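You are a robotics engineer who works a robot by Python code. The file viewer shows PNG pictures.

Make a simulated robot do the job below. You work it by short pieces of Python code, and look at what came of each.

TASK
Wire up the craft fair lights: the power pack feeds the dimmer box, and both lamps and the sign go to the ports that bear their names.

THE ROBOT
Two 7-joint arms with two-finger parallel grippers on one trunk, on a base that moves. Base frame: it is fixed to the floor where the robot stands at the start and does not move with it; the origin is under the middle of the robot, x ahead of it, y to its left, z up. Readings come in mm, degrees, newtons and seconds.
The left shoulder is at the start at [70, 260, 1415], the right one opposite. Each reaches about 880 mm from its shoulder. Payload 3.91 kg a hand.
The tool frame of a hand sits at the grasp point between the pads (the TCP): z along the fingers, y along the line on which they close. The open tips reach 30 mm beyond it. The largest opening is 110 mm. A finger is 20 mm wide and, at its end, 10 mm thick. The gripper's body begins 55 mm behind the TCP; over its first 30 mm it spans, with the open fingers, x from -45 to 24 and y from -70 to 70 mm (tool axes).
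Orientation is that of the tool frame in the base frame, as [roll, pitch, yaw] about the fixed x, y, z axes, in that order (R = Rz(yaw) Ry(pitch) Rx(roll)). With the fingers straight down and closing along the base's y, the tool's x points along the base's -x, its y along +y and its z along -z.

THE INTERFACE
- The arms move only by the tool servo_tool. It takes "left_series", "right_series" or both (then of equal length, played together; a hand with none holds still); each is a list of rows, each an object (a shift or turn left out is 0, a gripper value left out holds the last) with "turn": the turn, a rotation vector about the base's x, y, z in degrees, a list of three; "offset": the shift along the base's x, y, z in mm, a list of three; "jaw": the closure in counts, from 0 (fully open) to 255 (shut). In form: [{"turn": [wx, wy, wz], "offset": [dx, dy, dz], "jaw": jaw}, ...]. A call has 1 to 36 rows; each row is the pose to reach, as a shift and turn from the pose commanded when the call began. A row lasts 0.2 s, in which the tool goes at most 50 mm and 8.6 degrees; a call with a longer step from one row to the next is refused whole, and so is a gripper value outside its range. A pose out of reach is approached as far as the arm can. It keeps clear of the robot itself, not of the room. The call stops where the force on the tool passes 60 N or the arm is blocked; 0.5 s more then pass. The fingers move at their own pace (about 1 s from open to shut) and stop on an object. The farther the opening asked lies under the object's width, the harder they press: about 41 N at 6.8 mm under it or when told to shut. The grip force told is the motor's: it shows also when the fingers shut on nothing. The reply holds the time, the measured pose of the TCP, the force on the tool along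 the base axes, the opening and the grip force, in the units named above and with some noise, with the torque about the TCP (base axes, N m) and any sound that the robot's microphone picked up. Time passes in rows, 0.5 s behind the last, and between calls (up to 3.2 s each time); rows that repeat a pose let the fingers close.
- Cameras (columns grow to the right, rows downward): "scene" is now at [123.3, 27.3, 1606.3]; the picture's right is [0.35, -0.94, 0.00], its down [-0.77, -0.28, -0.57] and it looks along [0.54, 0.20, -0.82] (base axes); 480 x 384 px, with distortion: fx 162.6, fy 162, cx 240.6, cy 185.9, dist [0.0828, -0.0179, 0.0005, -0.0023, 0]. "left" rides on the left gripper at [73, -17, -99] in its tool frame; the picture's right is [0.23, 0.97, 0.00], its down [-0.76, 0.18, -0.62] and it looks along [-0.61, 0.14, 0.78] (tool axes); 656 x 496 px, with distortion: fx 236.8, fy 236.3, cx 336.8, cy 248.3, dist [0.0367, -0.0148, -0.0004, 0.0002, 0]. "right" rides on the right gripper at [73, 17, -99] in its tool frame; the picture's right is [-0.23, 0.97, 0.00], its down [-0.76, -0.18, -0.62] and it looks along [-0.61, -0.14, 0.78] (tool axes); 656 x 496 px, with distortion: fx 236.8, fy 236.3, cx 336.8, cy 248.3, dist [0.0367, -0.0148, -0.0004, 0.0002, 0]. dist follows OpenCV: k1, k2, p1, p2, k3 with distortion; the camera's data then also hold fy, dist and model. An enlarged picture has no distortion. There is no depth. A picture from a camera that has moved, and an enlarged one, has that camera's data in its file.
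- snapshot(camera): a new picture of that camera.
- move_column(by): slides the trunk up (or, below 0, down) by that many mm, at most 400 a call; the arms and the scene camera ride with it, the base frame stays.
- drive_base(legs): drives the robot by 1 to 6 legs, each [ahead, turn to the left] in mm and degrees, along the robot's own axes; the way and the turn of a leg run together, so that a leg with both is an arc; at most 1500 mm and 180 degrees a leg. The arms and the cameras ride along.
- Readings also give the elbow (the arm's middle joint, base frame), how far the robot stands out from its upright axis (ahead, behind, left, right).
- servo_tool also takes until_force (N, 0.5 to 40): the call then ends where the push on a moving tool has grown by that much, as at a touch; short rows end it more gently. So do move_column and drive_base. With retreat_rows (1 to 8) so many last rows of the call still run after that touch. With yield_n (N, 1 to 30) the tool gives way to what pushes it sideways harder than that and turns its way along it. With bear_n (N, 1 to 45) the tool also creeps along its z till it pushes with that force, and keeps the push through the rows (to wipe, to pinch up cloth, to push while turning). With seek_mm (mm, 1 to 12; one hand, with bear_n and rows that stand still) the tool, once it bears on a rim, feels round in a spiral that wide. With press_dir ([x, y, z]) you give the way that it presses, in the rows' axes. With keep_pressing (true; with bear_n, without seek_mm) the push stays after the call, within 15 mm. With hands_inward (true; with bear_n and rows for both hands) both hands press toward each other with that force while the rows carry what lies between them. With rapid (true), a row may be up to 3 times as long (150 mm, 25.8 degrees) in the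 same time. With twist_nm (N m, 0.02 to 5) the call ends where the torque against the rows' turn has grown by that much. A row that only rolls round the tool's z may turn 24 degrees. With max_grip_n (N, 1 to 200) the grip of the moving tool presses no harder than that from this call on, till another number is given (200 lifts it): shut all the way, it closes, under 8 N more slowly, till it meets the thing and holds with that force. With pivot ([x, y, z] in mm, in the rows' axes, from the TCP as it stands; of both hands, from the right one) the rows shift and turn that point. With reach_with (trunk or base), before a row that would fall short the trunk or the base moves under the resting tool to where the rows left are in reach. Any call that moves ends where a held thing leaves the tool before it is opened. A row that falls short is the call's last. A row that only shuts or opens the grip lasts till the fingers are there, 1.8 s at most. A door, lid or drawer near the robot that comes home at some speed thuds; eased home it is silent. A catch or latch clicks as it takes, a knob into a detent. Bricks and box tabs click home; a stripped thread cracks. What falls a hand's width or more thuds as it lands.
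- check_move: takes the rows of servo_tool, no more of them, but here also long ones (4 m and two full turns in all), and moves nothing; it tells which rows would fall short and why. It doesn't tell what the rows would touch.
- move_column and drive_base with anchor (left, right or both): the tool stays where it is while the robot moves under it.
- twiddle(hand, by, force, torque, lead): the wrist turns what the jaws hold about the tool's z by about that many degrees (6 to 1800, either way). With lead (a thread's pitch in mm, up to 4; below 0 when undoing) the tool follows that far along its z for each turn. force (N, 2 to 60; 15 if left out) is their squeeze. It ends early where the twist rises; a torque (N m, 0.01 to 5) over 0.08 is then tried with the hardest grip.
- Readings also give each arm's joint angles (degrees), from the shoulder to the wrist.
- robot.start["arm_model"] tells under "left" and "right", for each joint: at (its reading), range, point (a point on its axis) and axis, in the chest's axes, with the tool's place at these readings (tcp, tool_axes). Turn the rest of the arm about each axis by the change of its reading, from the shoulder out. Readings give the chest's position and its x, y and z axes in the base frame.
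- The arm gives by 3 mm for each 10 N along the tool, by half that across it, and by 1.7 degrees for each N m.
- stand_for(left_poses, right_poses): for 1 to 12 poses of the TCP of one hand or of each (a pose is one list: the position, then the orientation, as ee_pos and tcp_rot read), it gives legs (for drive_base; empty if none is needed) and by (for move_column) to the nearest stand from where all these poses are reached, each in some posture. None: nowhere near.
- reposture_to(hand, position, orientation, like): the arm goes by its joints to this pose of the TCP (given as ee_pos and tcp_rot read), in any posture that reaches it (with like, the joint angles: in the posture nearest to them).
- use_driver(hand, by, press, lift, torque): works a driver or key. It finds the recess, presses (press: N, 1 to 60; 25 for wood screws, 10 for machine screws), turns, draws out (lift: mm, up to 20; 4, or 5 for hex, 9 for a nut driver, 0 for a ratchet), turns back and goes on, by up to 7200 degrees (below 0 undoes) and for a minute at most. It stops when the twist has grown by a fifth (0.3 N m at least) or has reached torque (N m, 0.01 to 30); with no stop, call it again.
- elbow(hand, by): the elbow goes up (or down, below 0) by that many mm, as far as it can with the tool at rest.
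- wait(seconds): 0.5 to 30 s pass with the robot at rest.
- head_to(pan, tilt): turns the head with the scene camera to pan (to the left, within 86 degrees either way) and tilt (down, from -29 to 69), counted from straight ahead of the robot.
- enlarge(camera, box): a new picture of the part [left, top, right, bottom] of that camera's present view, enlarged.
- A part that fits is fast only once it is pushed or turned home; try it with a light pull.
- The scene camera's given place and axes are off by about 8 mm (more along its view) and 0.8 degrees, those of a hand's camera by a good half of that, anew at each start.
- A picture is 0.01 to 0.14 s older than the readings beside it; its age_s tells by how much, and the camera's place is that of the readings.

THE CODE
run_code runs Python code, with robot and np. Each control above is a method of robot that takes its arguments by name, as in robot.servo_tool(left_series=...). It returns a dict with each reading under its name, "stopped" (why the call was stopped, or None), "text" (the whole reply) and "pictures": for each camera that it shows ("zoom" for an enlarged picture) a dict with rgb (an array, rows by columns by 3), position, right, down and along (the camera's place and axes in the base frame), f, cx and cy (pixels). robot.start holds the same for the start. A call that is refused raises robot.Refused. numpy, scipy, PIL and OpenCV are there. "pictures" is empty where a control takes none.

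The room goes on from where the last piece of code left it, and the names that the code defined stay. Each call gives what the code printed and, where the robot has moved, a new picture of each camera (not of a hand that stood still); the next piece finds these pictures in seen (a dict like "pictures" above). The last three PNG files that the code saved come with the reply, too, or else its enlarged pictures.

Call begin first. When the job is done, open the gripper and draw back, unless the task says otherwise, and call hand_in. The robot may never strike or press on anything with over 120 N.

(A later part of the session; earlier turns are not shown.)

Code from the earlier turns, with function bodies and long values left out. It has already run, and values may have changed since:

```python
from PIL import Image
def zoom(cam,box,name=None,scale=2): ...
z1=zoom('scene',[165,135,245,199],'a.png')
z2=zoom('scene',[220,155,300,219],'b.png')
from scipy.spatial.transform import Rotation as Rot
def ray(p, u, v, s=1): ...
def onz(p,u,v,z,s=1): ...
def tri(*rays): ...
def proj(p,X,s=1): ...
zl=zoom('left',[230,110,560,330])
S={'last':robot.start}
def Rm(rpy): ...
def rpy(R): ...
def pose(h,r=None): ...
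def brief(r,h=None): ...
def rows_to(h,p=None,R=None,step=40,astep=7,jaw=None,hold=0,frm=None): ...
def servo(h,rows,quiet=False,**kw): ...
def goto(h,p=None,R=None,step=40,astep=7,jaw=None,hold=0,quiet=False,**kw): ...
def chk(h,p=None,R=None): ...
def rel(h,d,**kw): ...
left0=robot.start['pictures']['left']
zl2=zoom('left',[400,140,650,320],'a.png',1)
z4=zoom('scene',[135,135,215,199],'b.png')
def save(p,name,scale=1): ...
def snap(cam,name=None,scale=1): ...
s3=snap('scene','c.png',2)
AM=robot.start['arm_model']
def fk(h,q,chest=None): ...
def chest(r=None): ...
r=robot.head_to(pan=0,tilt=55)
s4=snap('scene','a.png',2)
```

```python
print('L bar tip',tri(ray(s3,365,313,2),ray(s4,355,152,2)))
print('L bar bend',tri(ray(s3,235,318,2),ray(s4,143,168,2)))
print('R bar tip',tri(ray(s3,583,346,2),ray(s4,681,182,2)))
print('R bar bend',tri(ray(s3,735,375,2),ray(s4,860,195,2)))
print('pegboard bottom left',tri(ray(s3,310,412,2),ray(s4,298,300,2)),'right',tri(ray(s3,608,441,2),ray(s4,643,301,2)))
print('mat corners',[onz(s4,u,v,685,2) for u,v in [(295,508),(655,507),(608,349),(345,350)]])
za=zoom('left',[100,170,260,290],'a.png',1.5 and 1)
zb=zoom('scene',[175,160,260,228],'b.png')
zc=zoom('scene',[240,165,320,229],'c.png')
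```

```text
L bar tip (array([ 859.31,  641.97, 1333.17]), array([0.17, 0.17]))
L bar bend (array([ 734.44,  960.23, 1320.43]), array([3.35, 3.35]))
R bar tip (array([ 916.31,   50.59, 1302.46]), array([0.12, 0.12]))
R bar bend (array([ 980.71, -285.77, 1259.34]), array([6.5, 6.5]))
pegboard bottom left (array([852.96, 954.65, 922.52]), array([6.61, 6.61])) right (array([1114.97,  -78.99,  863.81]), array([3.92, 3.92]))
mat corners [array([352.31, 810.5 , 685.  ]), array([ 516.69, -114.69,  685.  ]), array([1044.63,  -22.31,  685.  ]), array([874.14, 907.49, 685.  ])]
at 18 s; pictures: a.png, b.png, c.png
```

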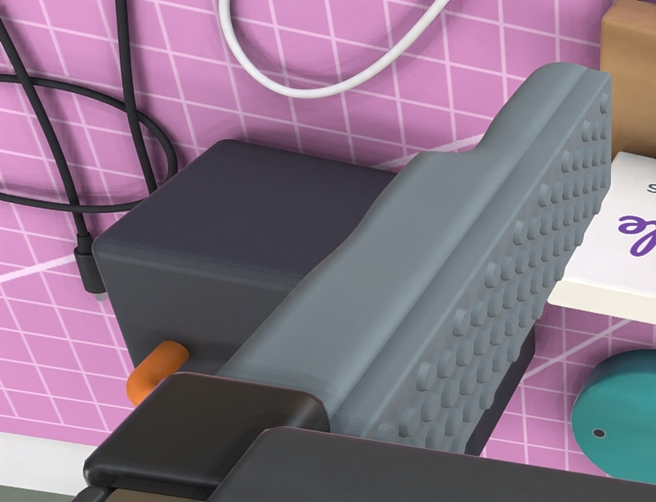

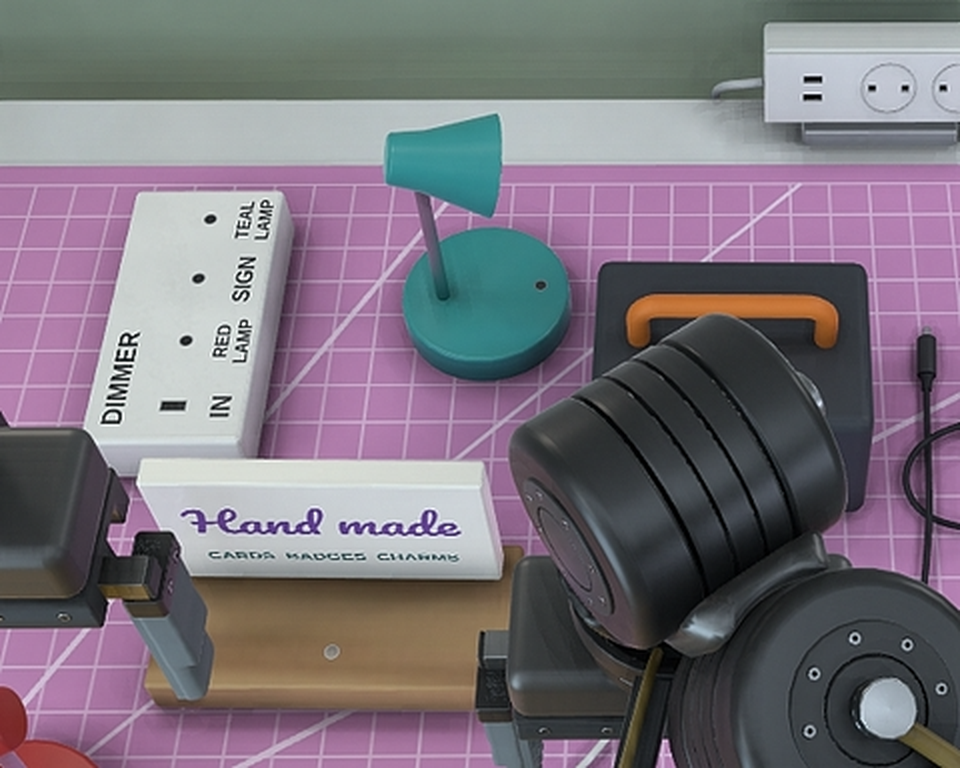

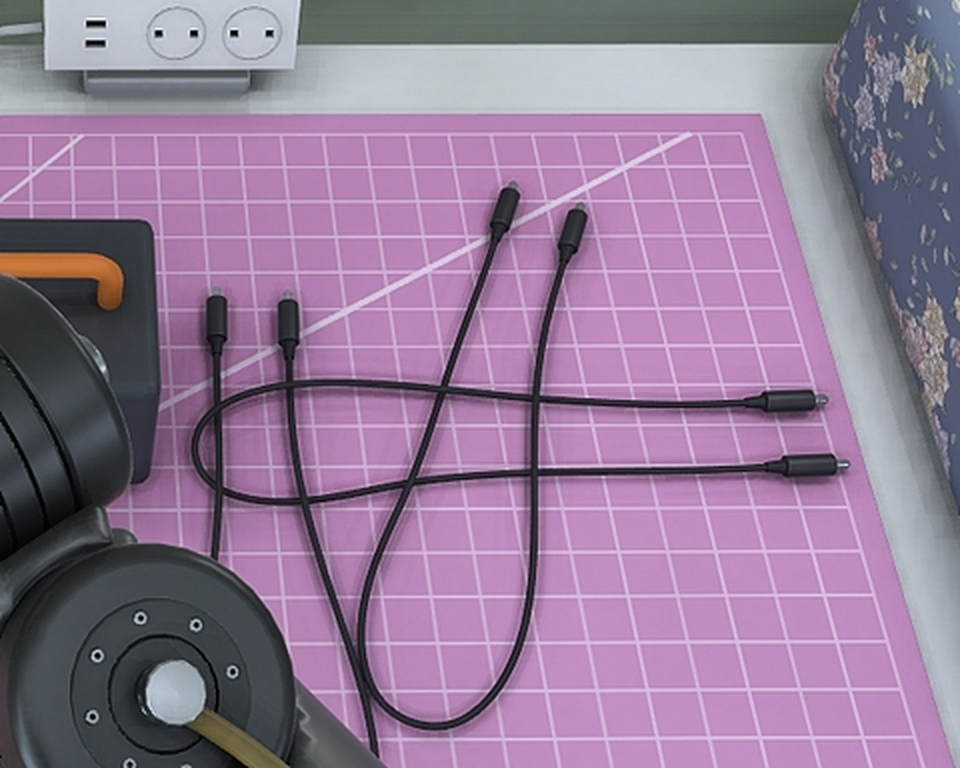

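```python
from scipy.optimize import least_squares
TH=10.0
RT=Rot.from_euler('z',TH,degrees=True).as_matrix()
def B(*a):
    a=np.array(a[0] if len(a)==1 else a,float);return RT@a
def T(x): return RT.T@np.array(x,float)
def nrm(a): a=np.array(a,float);return a/np.linalg.norm(a)
def ori(az,el,camup=True):
    # fingers point toward azimuth az (table frame, deg) and el deg below horizontal; closing axis level; camera on upper(far) side or lower(near) side
    a,e=np.radians(az),np.radians(el)
    z=np.array([np.cos(a)*np.cos(e),np.sin(a)*np.cos(e),-np.sin(e)])
    x=np.array([np.cos(a)*np.sin(e),np.sin(a)*np.sin(e),np.cos(e)])
    if not camup: x=-x
    return RT@np.array([x,np.cross(z,x),z]).T
def fkfast(h,q):
    m=AMn[h];R=np.eye(3);t=np.zeros(3);pts=[];axs=[]
    for i in range(7):
        a=m['axis'][i];p=m['point'][i]
        pts.append(R@p+t);axs.append(R@a)
        th=np.radians(q[i]-m['at'][i]);K=m['K'][i]
        Ri=np.eye(3)+np.sin(th)*K+(1-np.cos(th))*(K@K)
        t=R@(p-Ri@p)+t;R=R@Ri
    return R@m['tcp']+t,R@m['Rt'],np.array(pts),np.array(axs)
AMn={}
for h in AM:
    m=AM[h];ax=[nrm(a) for a in m['axis']]
    AMn[h]=dict(axis=ax,point=[np.array(p) for p in m['point']],at=np.array(m['at']),tcp=np.array(m['tcp']),Rt=Rot.from_matrix(np.array(m['tool_axes']).T).as_matrix(),
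      K=[np.array([[0,-a[2],a[1]],[a[2],0,-a[0]],[-a[1],a[0],0]]) for a in ax],lo=np.array(m['range'])[:,0],hi=np.array(m['range'])[:,1])
def ik1(h,p,R,q0,ch,iters=60,center=0.0):
    cp,cR=ch;p=cR.T@(p-cp);R=cR.T@R;m=AMn[h];q=np.array(q0,float);mid=(m['lo']+m['hi'])/2;half=(m['hi']-m['lo'])/2
    for it in range(iters):
        t,Rt,pts,axs=fkfast(h,q)
        e=np.r_[(p-t)/300,Rot.from_matrix(R@Rt.T).as_rotvec()]
        if np.linalg.norm(e)<3e-4 and (center==0 or it>iters*0.6): break
        J=np.vstack([np.cross(axs,t-pts).T/300,axs.T])
        free=np.ones(7,bool)
        for k in range(3):
            Jf=J*free;Ji=Jf.T@np.linalg.inv(Jf@Jf.T+1e-3*np.eye(6))
            dq=Ji@e
            if center and it<iters*0.6: dq+=(np.eye(7)-Ji@Jf)@(-center*((q-mid)/half)**5*free)
            bad=((q>=m['hi']-1e-6)&(dq>0))|((q<=m['lo']+1e-6)&(dq<0))
            if not (bad&free).any(): break
            free&=~bad
        n=np.abs(dq).max()
        if n>0.35:dq*=0.35/n
        q=np.clip(q+np.degrees(dq),m['lo'],m['hi'])
    t,Rt,pts,axs=fkfast(h,q)
    err=np.linalg.norm(np.r_[(p-t),300*Rot.from_matrix(R@Rt.T).as_rotvec()])
    return q,err,pts@cR.T+cp
def margin(h,q): m=AMn[h];return np.minimum(q-m['lo'],m['hi']-q).min()
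rng=np.random.default_rng(0)
def iks(h,p,R,ch=None,n=14,show=True):
    ch=ch or chest();m=AMn[h];out=[]
    for i in range(n):
        q0=m['lo']+(m['hi']-m['lo'])*(0.15+0.7*rng.random(7))
        q,err,pts=ik1(h,p,R,q0,ch,center=0.5)
        if err<1.5 and not any(np.abs(q-o[1]).max()<20 for o in out): out.append((margin(h,q),q,pts))
    out.sort(key=lambda o:-o[0])
    if show:
        for mg,q,pts in out[:4]: print('  margin %.0f'%mg,q.round(0),'elbow',T(pts[3]).round(0),'wrist',T(pts[5]).round(0))
    return out
def ch_at(z,du=0,dv=0,dh=0):
    cp,cR=chest();return np.array([cp[0],cp[1],z])+B(du,dv,0),Rot.from_euler('z',dh,degrees=True).as_matrix()@cR
import time;t0=time.time()
for z in (1100,1250):
  print('Z',z)
  for h,p,R in [('left',B(780,560,900),ori(-45,75,False)),('left',B(780,560,900),ori(0,80,False)),('left',B(850,560,900),ori(0,50,True)),('right',B(780,50,850),ori(0,80,False)),('right',B(780,50,850),ori(0,50,True))]:
    print(h,T(p));iks(h,p,R,ch_at(z))
print(time.time()-t0)
```

```text
Z 1100
left [780. 560. 900.]
  margin 16 [ 106.   38. -109.   81.  -68.   14.   91.] elbow [ 522.  722. 1176.] wrist [ 745.  595. 1083.]
  margin 13 [117. -10. 134.  83.  61.  17. 156.] elbow [ 561.  466. 1250.] wrist [ 745.  595. 1083.]
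  margin 0 [-62. 147.  45.  86. -46.  23. 101.] elbow [ 517.  699. 1234.] wrist [ 745.  595. 1083.]
left [780. 560. 900.]
  margin 10 [ 107.   33. -112.   81.  -74.    9.  138.] elbow [ 538.  691. 1189.] wrist [ 747.  560. 1087.]
  margin 2 [ 109.  -21.  114.   82.   70.   11. -150.] elbow [ 563.  400. 1204.] wrist [ 747.  560. 1087.]
left [850. 560. 900.]
  margin 23 [ 92.  41. -91.  89. -61. -27. -49.] elbow [ 521.  737. 1112.] wrist [ 728.  560. 1046.]
  margin 16 [ 47.   6. -12.  89.  59. -99. 133.] elbow [512. 546. 865.] wrist [ 728.  560. 1045.]
  margin 0 [-66. 147.  46.  92. -38. -15. -33.] elbow [ 525.  699. 1216.] wrist [ 728.  560. 1046.]
  margin 0 [111. -23. 126.  91.  47. -18.  24.] elbow [ 558.  387. 1209.] wrist [ 728.  560. 1045.]
right [780.  50. 850.]
  margin 11 [ 100.   21. -107.   79.  -73.    3.  148.] elbow [ 576. -119. 1151.] wrist [ 747.   50. 1037.]
right [780.  50. 850.]
  margin 19 [  94.   31. -103.  104.  -65.  -37.  -21.] elbow [ 557. -176. 1117.] wrist [658.  50. 995.]
  margin 13 [  41.   14.  -42.  104.   64. -102.  159.] elbow [476. -81. 833.] wrist [658.  50. 996.]
Z 1250
left [780. 560. 900.]
  margin 21 [ 83.  38. -97.  74. -63.   0.  81.] elbow [ 531.  719. 1209.] wrist [ 745.  595. 1083.]
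  margin 13 [ 99. -10. 133.  76.  57.   4. 158.] elbow [ 591.  469. 1285.] wrist [ 745.  595. 1083.]
  margin 5 [  38.   -3.   19.   82.   -3. -110.  -57.] elbow [471. 502. 969.] wrist [ 745.  595. 1083.]
left [780. 560. 900.]
  margin 14 [ 85.  33. -98.  73. -70.  -8. 130.] elbow [ 548.  692. 1214.] wrist [ 747.  560. 1087.]
  margin 6 [  36.    3.    5.   83.    1. -109.   -6.] elbow [463. 531. 963.] wrist [ 747.  560. 1087.]
  margin 1 [  87.  -22.  103.   73.   69.   -7. -142.] elbow [ 577.  397. 1222.] wrist [ 747.  560. 1087.]
left [850. 560. 900.]
  margin 38 [ 66.  39. -76.  80. -46. -38. -72.] elbow [ 503.  729. 1130.] wrist [ 728.  560. 1046.]
  margin 9 [ 38. -14.  21.  82.  39. -71. 121.] elbow [467. 434. 976.] wrist [ 728.  560. 1045.]
  margin 0 [ 91. -23. 122.  82.  37. -29.  35.] elbow [ 575.  388. 1237.] wrist [ 728.  560. 1045.]
right [780.  50. 850.]
  margin 13 [  34.   -3.   -8.   78.    3. -102.    4.] elbow [450.  12. 952.] wrist [ 747.   50. 1037.]
  margin 13 [  35.   -1.  -15.   77.   25. -102.  -11.] elbow [456.   7. 956.] wrist [ 747.   50. 1037.]
  margin 13 [ 76.  20. -92.  66. -71. -16. 134.] elbow [ 572. -110. 1163.] wrist [ 747.   50. 1037.]
right [780.  50. 850.]
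  margin 38 [ 62.  32. -82.  92. -46. -53. -57.] elbow [ 514. -185. 1094.] wrist [658.  50. 995.]
  margin 37 [ 44.  29. -54.  92. -47. -62. -80.] elbow [ 468. -171. 1017.] wrist [658.  50. 995.]
  margin 7 [ 21. -16.  -0.  93.  42. -67. 135.] elbow [375.  94. 921.] wrist [658.  50. 996.]
4.905453681945801
at 18 s; pictures: none, as the robot has not moved
```

```python
r=robot.move_column(by=-165,anchor='both');S['last']=r;brief(r);print(r['chest position'])
def tp(h): 
    p,R=pose(h);return T(p)
print(tp('left'),tp('right'))
chk('right',B(760,50,900),ori(0,90,False))
chk('left',B(760,560,960),ori(-60,85,False))
```

```text
left pos [448.2, 587.7, 1028.9] rot [-179.9, -0.2, -170.1] F [0.2, 0.7, 0.9] T [-0.03, -0.02, -0.01] open 110.0 gf 0.1
    j [81.4, 38.6, -105.9, 122.2, -75.2, -16.9, 172.4] elb [389.8, 804.5, 1360.4]
right pos [477.6, 355.1, 969.3] rot [-180.0, 0.0, -170.0] F [0.6, 1.0, -0.2] T [0.01, 0.04, 0.01] open 110.0 gf 0.1
    j [13.5, -7.1, -45.7, 100.1, 11.2, -115.0, 35.8] elb [304.7, 115.7, 1056.3]
    ['right hand out of reach, approached as far as the arm can: row 1']
[100.1, 273.1, 1415.5]
[ 543.44  500.94 1028.9 ] [532.01 266.77 969.3 ]
every row is in reach
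every row is in reach
at 18 s; pictures: scene
```

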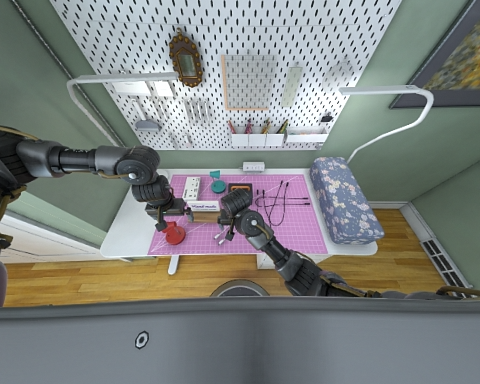

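```python
def repost(h,p,R,like=None):
    kw={} if like is None else {'like':[float(x) for x in like]}
    r=robot.reposture_to(hand=h,position=[float(x) for x in p],orientation=rpy(R).tolist(),**kw);S['last']=r;brief(r,h);return r
o=iks('right',B(640,0,1100),ori(0,80,False),n=25)
o=iks('left',B(640,560,1130),ori(-60,85,False),n=25)
```

```text
margin 5 [  95.   37. -109.  115.  -71.  -13.  167.] elbow [ 534. -215. 1431.] wrist [ 607.    0. 1287.]
  margin 14 [ 101.   46. -112.  111.  -70.    2.   94.] elbow [ 496.  764. 1457.] wrist [ 632.  574. 1319.]
  margin 3 [-62. 144.  36. 113. -44.   7.  99.] elbow [ 506.  720. 1542.] wrist [ 632.  574. 1319.]
  margin 2 [111. -21. 130. 112.  58.   5. 125.] elbow [ 560.  398. 1528.] wrist [ 632.  574. 1319.]
at 18 s; pictures: none, as the robot has not moved
```

```python
o=iks('right',B(640,0,1100),ori(45,80,False),n=25)
r=goto('left',B(620,580,1130),ori(-60,85,False))
if o:
    r=repost('right',B(640,0,1100),ori(45,80,False),o[0][1])
r=robot.move_column(by=-165);S['last']=r;brief(r);print(r['chest position'],tp('left'),tp('right'))
```

```text
margin 17 [  93.   42. -106.  113.  -67.   -8.  115.] elbow [ 517. -240. 1422.] wrist [ 617.  -23. 1287.]
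  margin 0 [113. -23. 142. 115.  50.  -4. 142.] elbow [ 553.  122. 1530.] wrist [ 617.  -23. 1287.]
left pos [510.1, 679.2, 1130.3] rot [-179.7, 5.2, 130.2] F [-0.7, -0.1, 0.1] T [0.02, 0.02, 0.0] open 110.0 gf 0.0
    j [100.3, 50.6, -110.2, 114.0, -71.0, 1.0, 92.6] elb [329.8, 857.7, 1449.6]
    ["left joints allow a turn about the tool's z of: [270.0, -80.0]"]
right pos [630.4, 110.9, 1100.0] rot [-179.9, 10.2, -125.2] F [-0.3, 0.0, -0.9] T [-0.01, -0.01, -0.03] open 110.0 gf 0.0
    j [94.0, 41.8, -108.1, 113.5, -65.5, -7.8, 115.1] elb [548.9, -144.7, 1424.9]
left pos [511.9, 680.5, 966.0] rot [-179.9, 5.0, 130.1] F [0.1, 0.6, 0.5] T [-0.02, 0.02, 0.01] open 110.0 gf 0.0
    j [99.9, 50.6, -109.5, 113.8, -71.6, 0.9, 92.5] elb [332.6, 856.2, 1285.8]
right pos [631.1, 110.9, 934.0] rot [-179.8, 10.0, -125.1] F [0.1, 0.2, -0.3] T [-0.01, 0.01, 0.01] open 110.0 gf 0.0
    j [93.8, 41.8, -107.9, 113.4, -65.7, -7.9, 115.0] elb [549.4, -145.4, 1260.2]
[99.6, 272.7, 1251.5] [622.29 581.27 966.  ] [640.77  -0.37 934.  ]
at 27 s; pictures: scene, right, left
```

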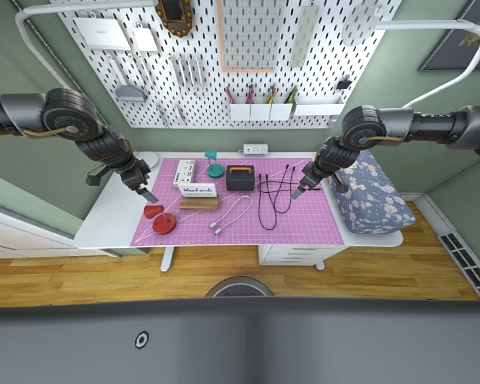

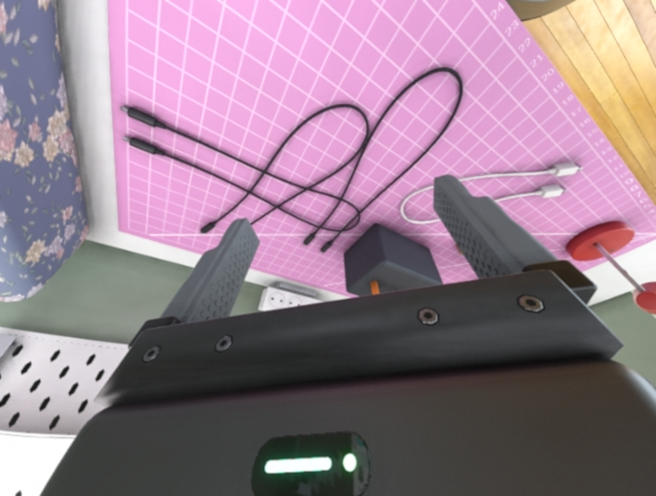

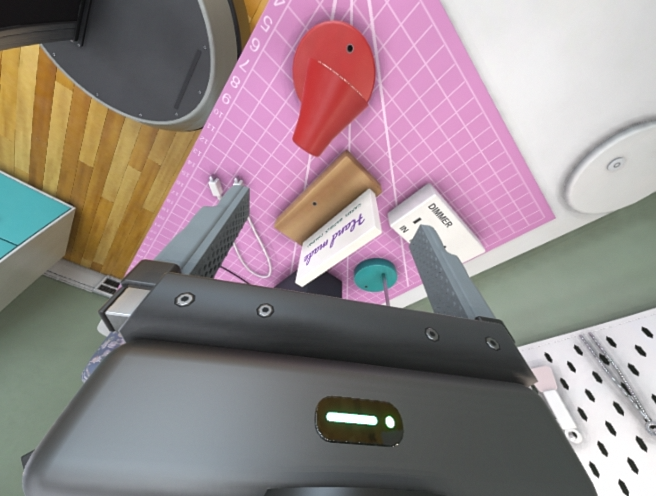

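```python
V=[]  # stored views: (cam,pic,tcp,R)
def view(cam,box=None,name=None,scale=1):
    r=robot.enlarge(camera=cam,box=[int(b) for b in box]) if box is not None else robot.snapshot(camera=cam)
    p=r['pictures']['zoom' if box is not None else cam];p['cam']=cam
    if name: save(p,name,scale)
    return p
vr1=view('right',[230,130,400,260],'a.png',1.5)
vl1=view('left'); vr1f=view('right')
r=goto('left',B(830,520,960),ori(-80,85,False))
vl2=view('left')
vl2z=view('left',[240,130,440,290],'b.png',1.5)
vs=view('scene',[130,130,270,250],'c.png',2)
```

```text
left pos [729.1, 653.4, 958.3] rot [-179.9, 5.0, 109.9] F [-0.3, -0.4, 0.4] T [0.04, 0.03, -0.01] open 110.0 gf 0.0
    j [94.5, 13.7, -120.8, 42.4, -68.5, 28.4, 42.9] elb [481.6, 671.9, 1266.8]
    ["left joints allow a turn about the tool's z of: [240.0, -140.0]"]
at 28 s; pictures: scene, left, a.png, b.png, c.png
```

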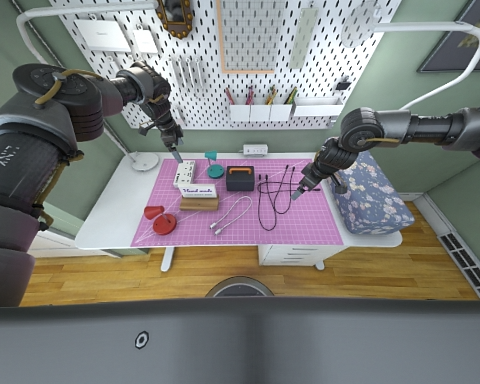

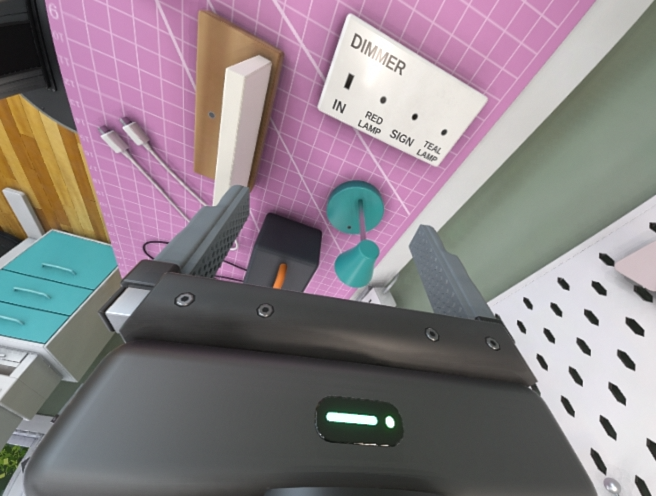

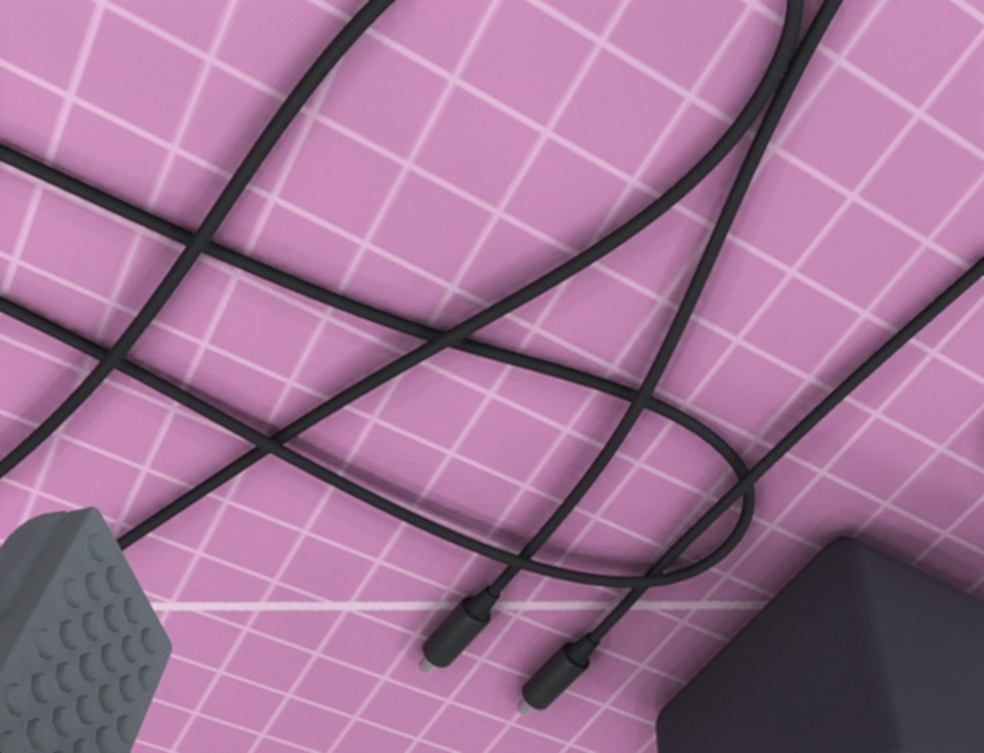

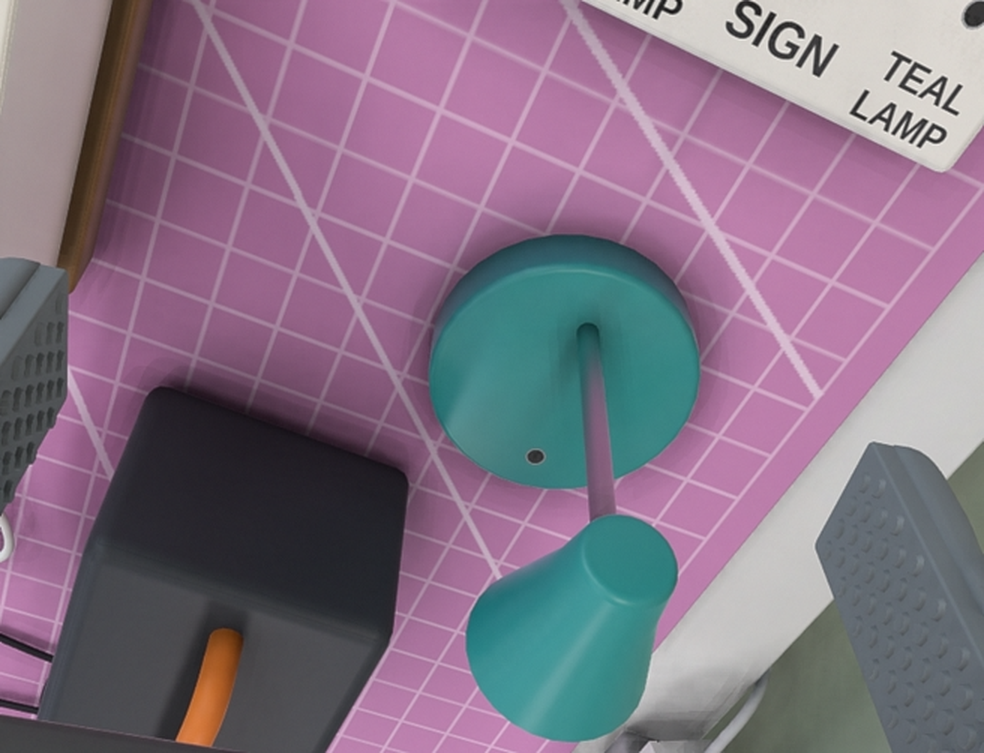

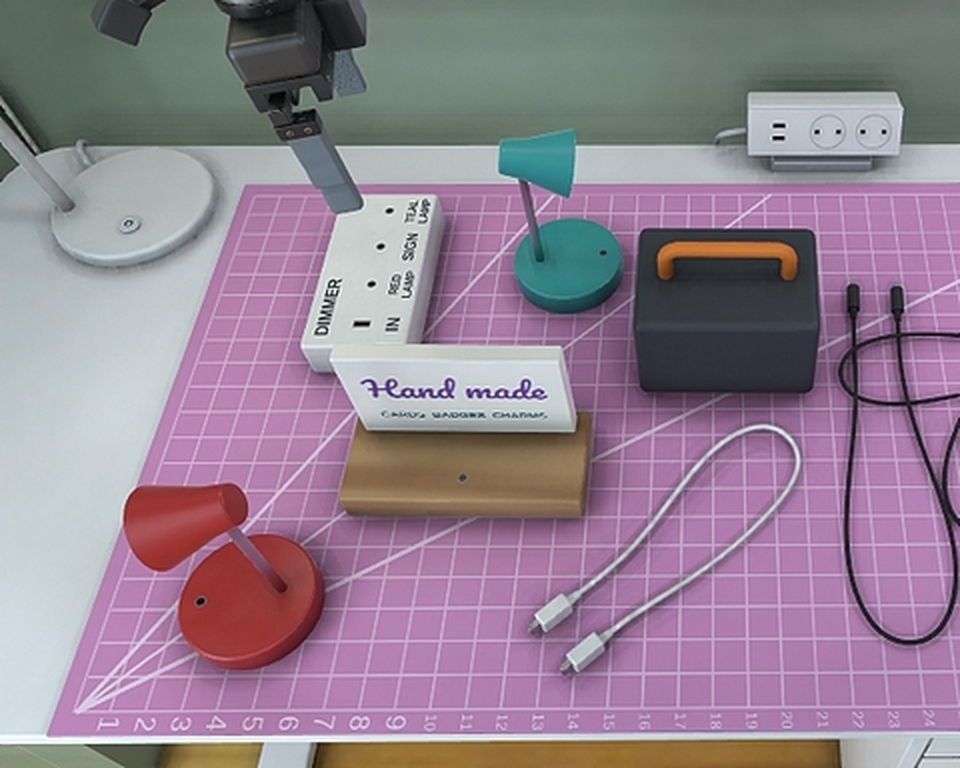

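```python
def triT(*a):
    x,e=tri(*a);return T(x).round(1),e.round(1)
print('teal shade narrow end',triT(ray(vl2z,630,560,1.5),ray(vs,500,157,2)))
print('red shade narrow end',triT(ray(zl,509,268),ray(zl2,450,340)))
print('red shade wide end top',triT(ray(zl,620,255),ray(zl2,588,320)))
print('sign top corners',triT(ray(vl1,298,283),ray(vs,562,347,2)),triT(ray(vl2,271,59),ray(vs,332,346,2)))
print('pack top back left',triT(ray(vl2z,392,635,1.5),ray(vs,641,230,2)),'handle',triT(ray(vl2z,226,635,1.5),ray(vs,665,275,2)))
print('teal port',triT(ray(vl2z,535,456,1.5),ray(vs,604,253,2)))
print('dimmer',[triT(ray(vl2,*a),ray(vs,*b,2)) for a,b in [((349,81),(361,324)),((383,99),(372,284)),((414,117),(380,246)),((444,132),(389,211))]])
print('wall strip',T(onz(vs,800,145,685,2)))
CV={'left':[left0,vl1,vl2],'right':[robot.start['pictures']['right'],vr1f]}
for p,R in [(B(700,330,930),ori(-90,90,False)),(B(620,330,900),ori(-130,80,False)),(B(600,330,900),ori(0,70,True))]:
    chk('left',p,R)
```

```text
teal shade narrow end (array([900.7, 436.3, 848.6]), array([6.1, 6.1]))
red shade narrow end (array([603.1, 569. , 835.6]), array([1.8, 1.8]))
red shade wide end top (array([582.1, 632.8, 841.1]), array([1.5, 1.5]))
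sign top corners (array([723.1, 374.9, 822. ]), array([0., 0.])) (array([749.6, 553.9, 791.1]), array([5.7, 5.7]))
pack top back left (array([874.4, 324.5, 790. ]), array([6.1, 6.1])) handle (array([822.8, 302.3, 791.8]), array([5.4, 5.4]))
teal port (array([910.5, 364.6, 719. ]), array([6.5, 6.5]))
dimmer [(array([819.5, 560.8, 730.8]), array([9., 9.])), (array([862.1, 560.2, 732.9]), array([8.3, 8.3])), (array([902. , 559.5, 739.4]), array([8.9, 8.9])), (array([943.2, 559.5, 741.6]), array([8.8, 8.8]))]
wall strip [1079.    179.65  685.  ]
every row is in reach
every row is in reach
every row is in reach
at 28 s; pictures: scene
```

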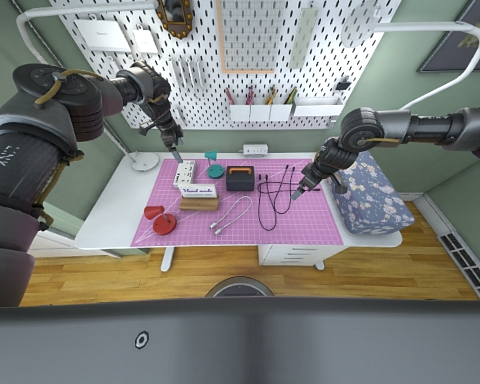

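```python
def calview(h,p,R):
    r=goto(h,p,R,quiet=True,hold=2)
    pp,RR=pose(h)
    print(h,T(pp).round(0),'err',np.linalg.norm(pp-p).round(1),np.degrees(Rot.from_matrix(RR@R.T).magnitude()).round(1),r[h+'_joint angles'],r['stopped'])
    v=view(h);CV[h].append(v);return v
r=goto('right',B(640,-120,960),None,quiet=True)
CV['right'].append(view('right'))
a=calview('left',B(720,380,940),ori(-90,90,False))
a=calview('left',B(620,330,900),ori(-130,80,False))
a=calview('left',B(600,300,900),ori(0,70,True))
a=calview('left',B(620,270,830),ori(30,70,True))
a=calview('left',B(600,290,830),ori(-90,80,False))
a=calview('left',B(580,330,900),ori(-20,88,False))
r=goto('left',B(580,560,960),ori(-60,85,False))
def sheet(ps,name,cols=3):
    ims=[p['rgb'] for p in ps]
    while len(ims)%cols: ims.append(np.zeros_like(ims[0]))
    Image.fromarray(np.vstack([np.hstack(ims[i:i+cols]) for i in range(0,len(ims),cols)])).save(name)
sheet(CV['left'][3:],'a.png')
```

```text
left [718. 384. 941.] err 4.1 0.5 [95.5, 12.8, -113.0, 81.7, -68.9, 8.3, 69.7] None
left [619. 331. 899.] err 1.5 0.1 [91.1, 13.5, -113.8, 97.5, -59.7, 5.3, 43.6] None
left [600. 298. 901.] err 2.5 0.4 [95.8, -2.5, -124.1, 111.7, -63.5, -25.3, 22.1] None
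left [620. 270. 831.] err 1.1 0.3 [84.3, -11.5, -124.8, 87.6, -69.7, -19.3, 42.1] None
left [602. 290. 829.] err 1.7 0.6 [76.3, 11.0, -106.8, 94.1, -61.6, -13.4, 80.6] None
left [580. 330. 901.] err 0.6 0.4 [86.9, 10.9, -109.1, 108.7, -71.5, -11.3, 166.9] None
left pos [473.2, 653.7, 959.0] rot [179.4, 5.0, 129.7] F [-0.2, -0.8, 0.4] T [0.01, 0.02, 0.02] open 110.0 gf 0.0
    j [97.8, 50.6, -112.4, 123.3, -68.8, -6.2, 100.3] elb [331.4, 855.8, 1296.4]
    ["left joints allow a turn about the tool's z of: [270.0, -70.0]"]
at 45 s; pictures: scene, right, left, a.png
```

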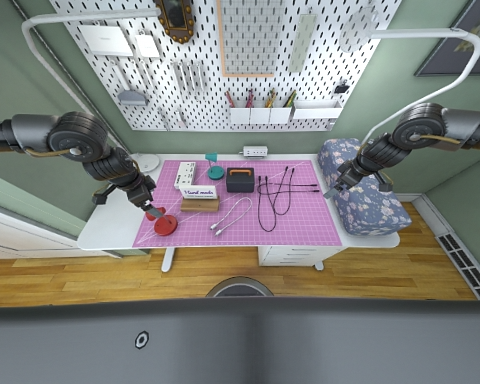

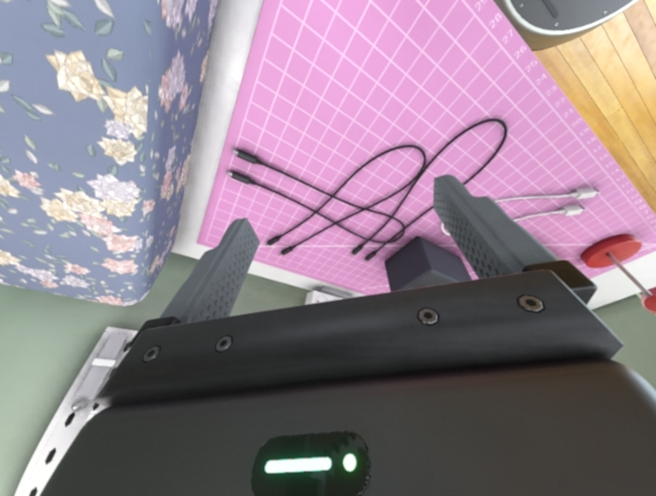

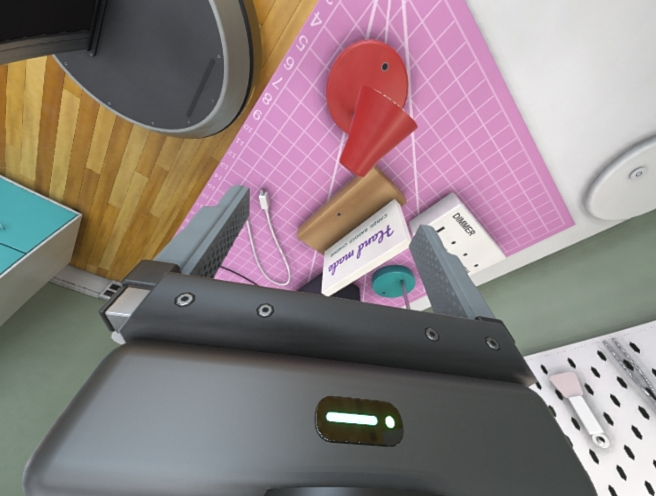

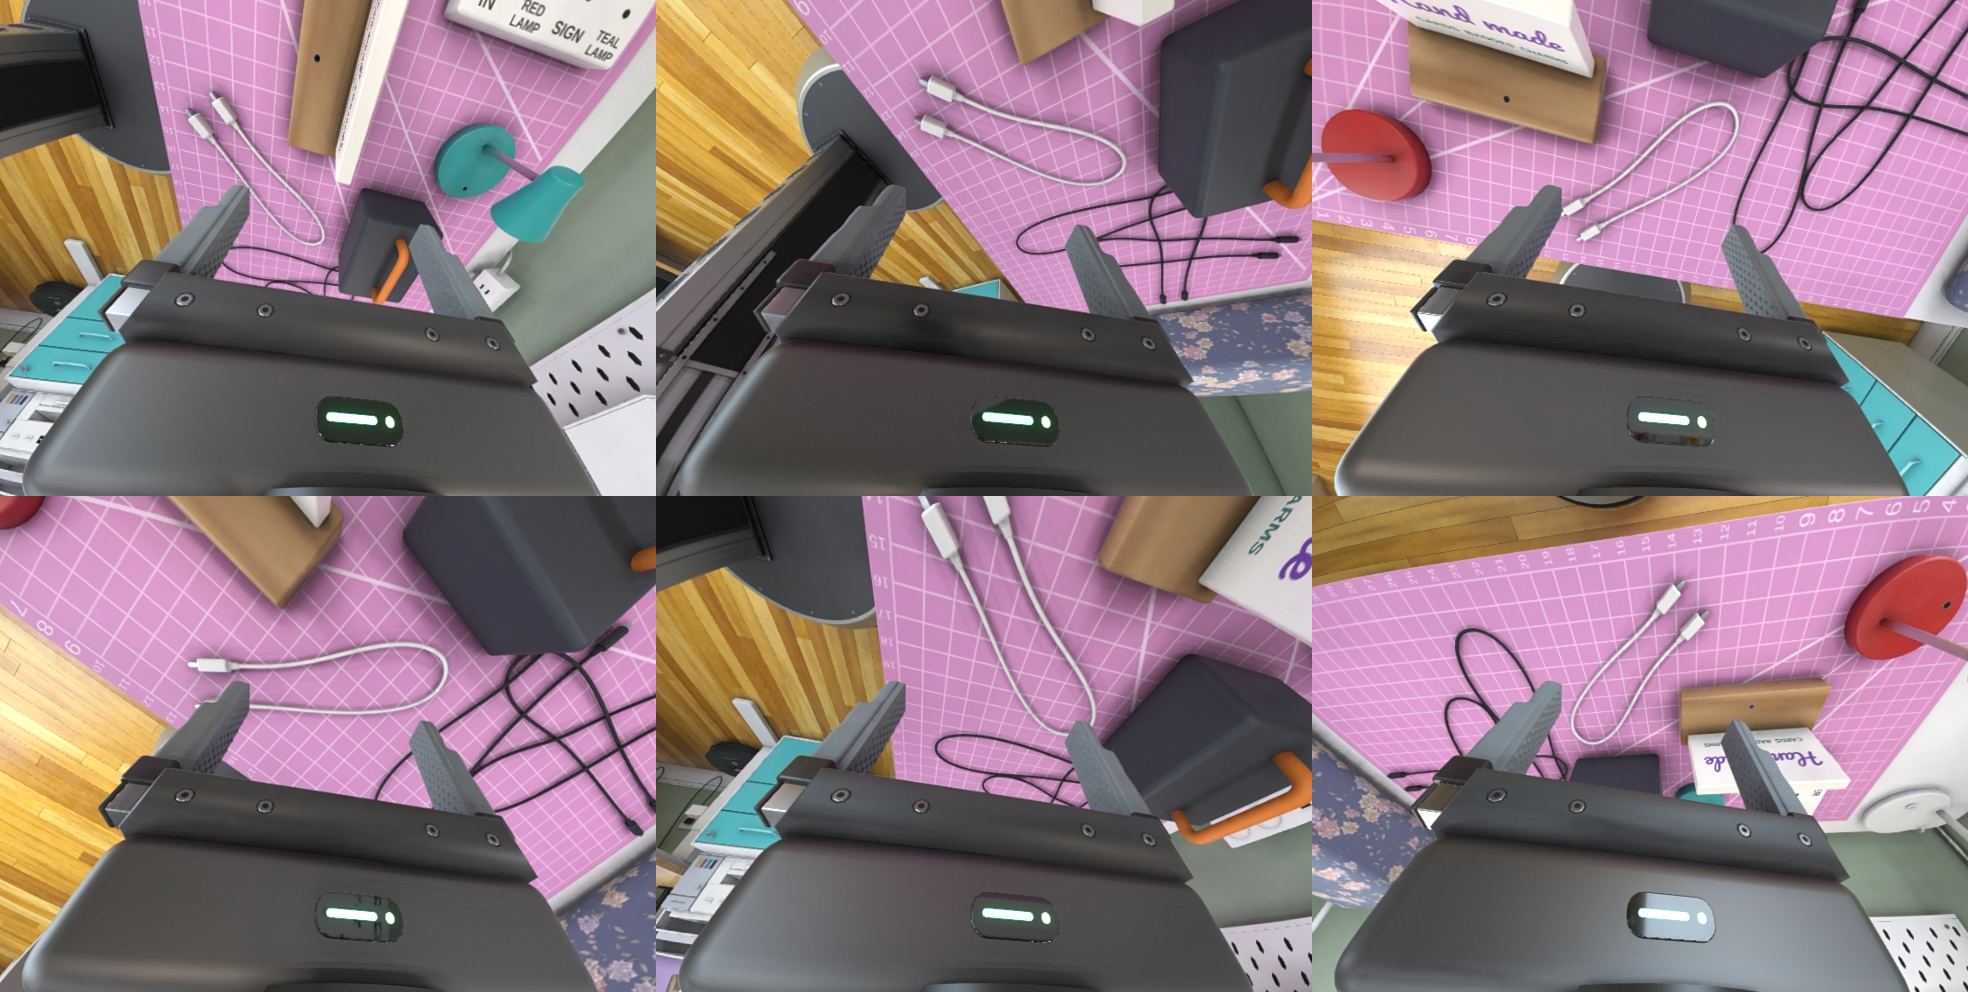

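```python
a=calview('right',B(640,80,900),ori(20,88,False))
a=calview('right',B(620,120,830),ori(90,80,False))
a=calview('right',B(760,20,850),ori(130,85,False))
a=calview('right',B(760,0,850),ori(0,70,True))
a=calview('right',B(680,20,800),ori(30,55,True))
a=calview('right',B(780,-20,830),ori(-30,70,True))
a=calview('right',B(850,40,880),ori(0,55,True))
sheet(CV['right'][3:],'a.png')
```

```text
right [638.  79. 902.] err 3.0 0.1 [85.3, 24.6, -105.4, 101.9, -72.8, -9.5, 146.7] None
right [621. 120. 829.] err 1.7 0.3 [79.2, 22.6, -113.0, 96.6, -54.5, -9.7, 71.0] None
right [761.  20. 849.] err 1.2 0.4 [88.1, 16.1, -127.3, 61.7, -53.7, 20.1, 11.3] None
right [759.  -0. 852.] err 1.9 0.1 [88.4, 27.5, -123.9, 86.5, -44.8, -16.5, -31.9] None
right [682.  21. 799.] err 2.1 0.5 [75.5, 41.3, -124.7, 102.1, -11.4, -31.0, -78.8] None
right [780. -21. 831.] err 1.4 0.4 [78.2, 24.6, -106.7, 72.0, -61.7, -23.0, -13.1] None
right [850.  41. 880.] err 1.4 0.4 [83.5, 22.5, -114.0, 74.4, -40.7, -26.8, -41.6] None
at 61 s; pictures: scene, right, a.png
```

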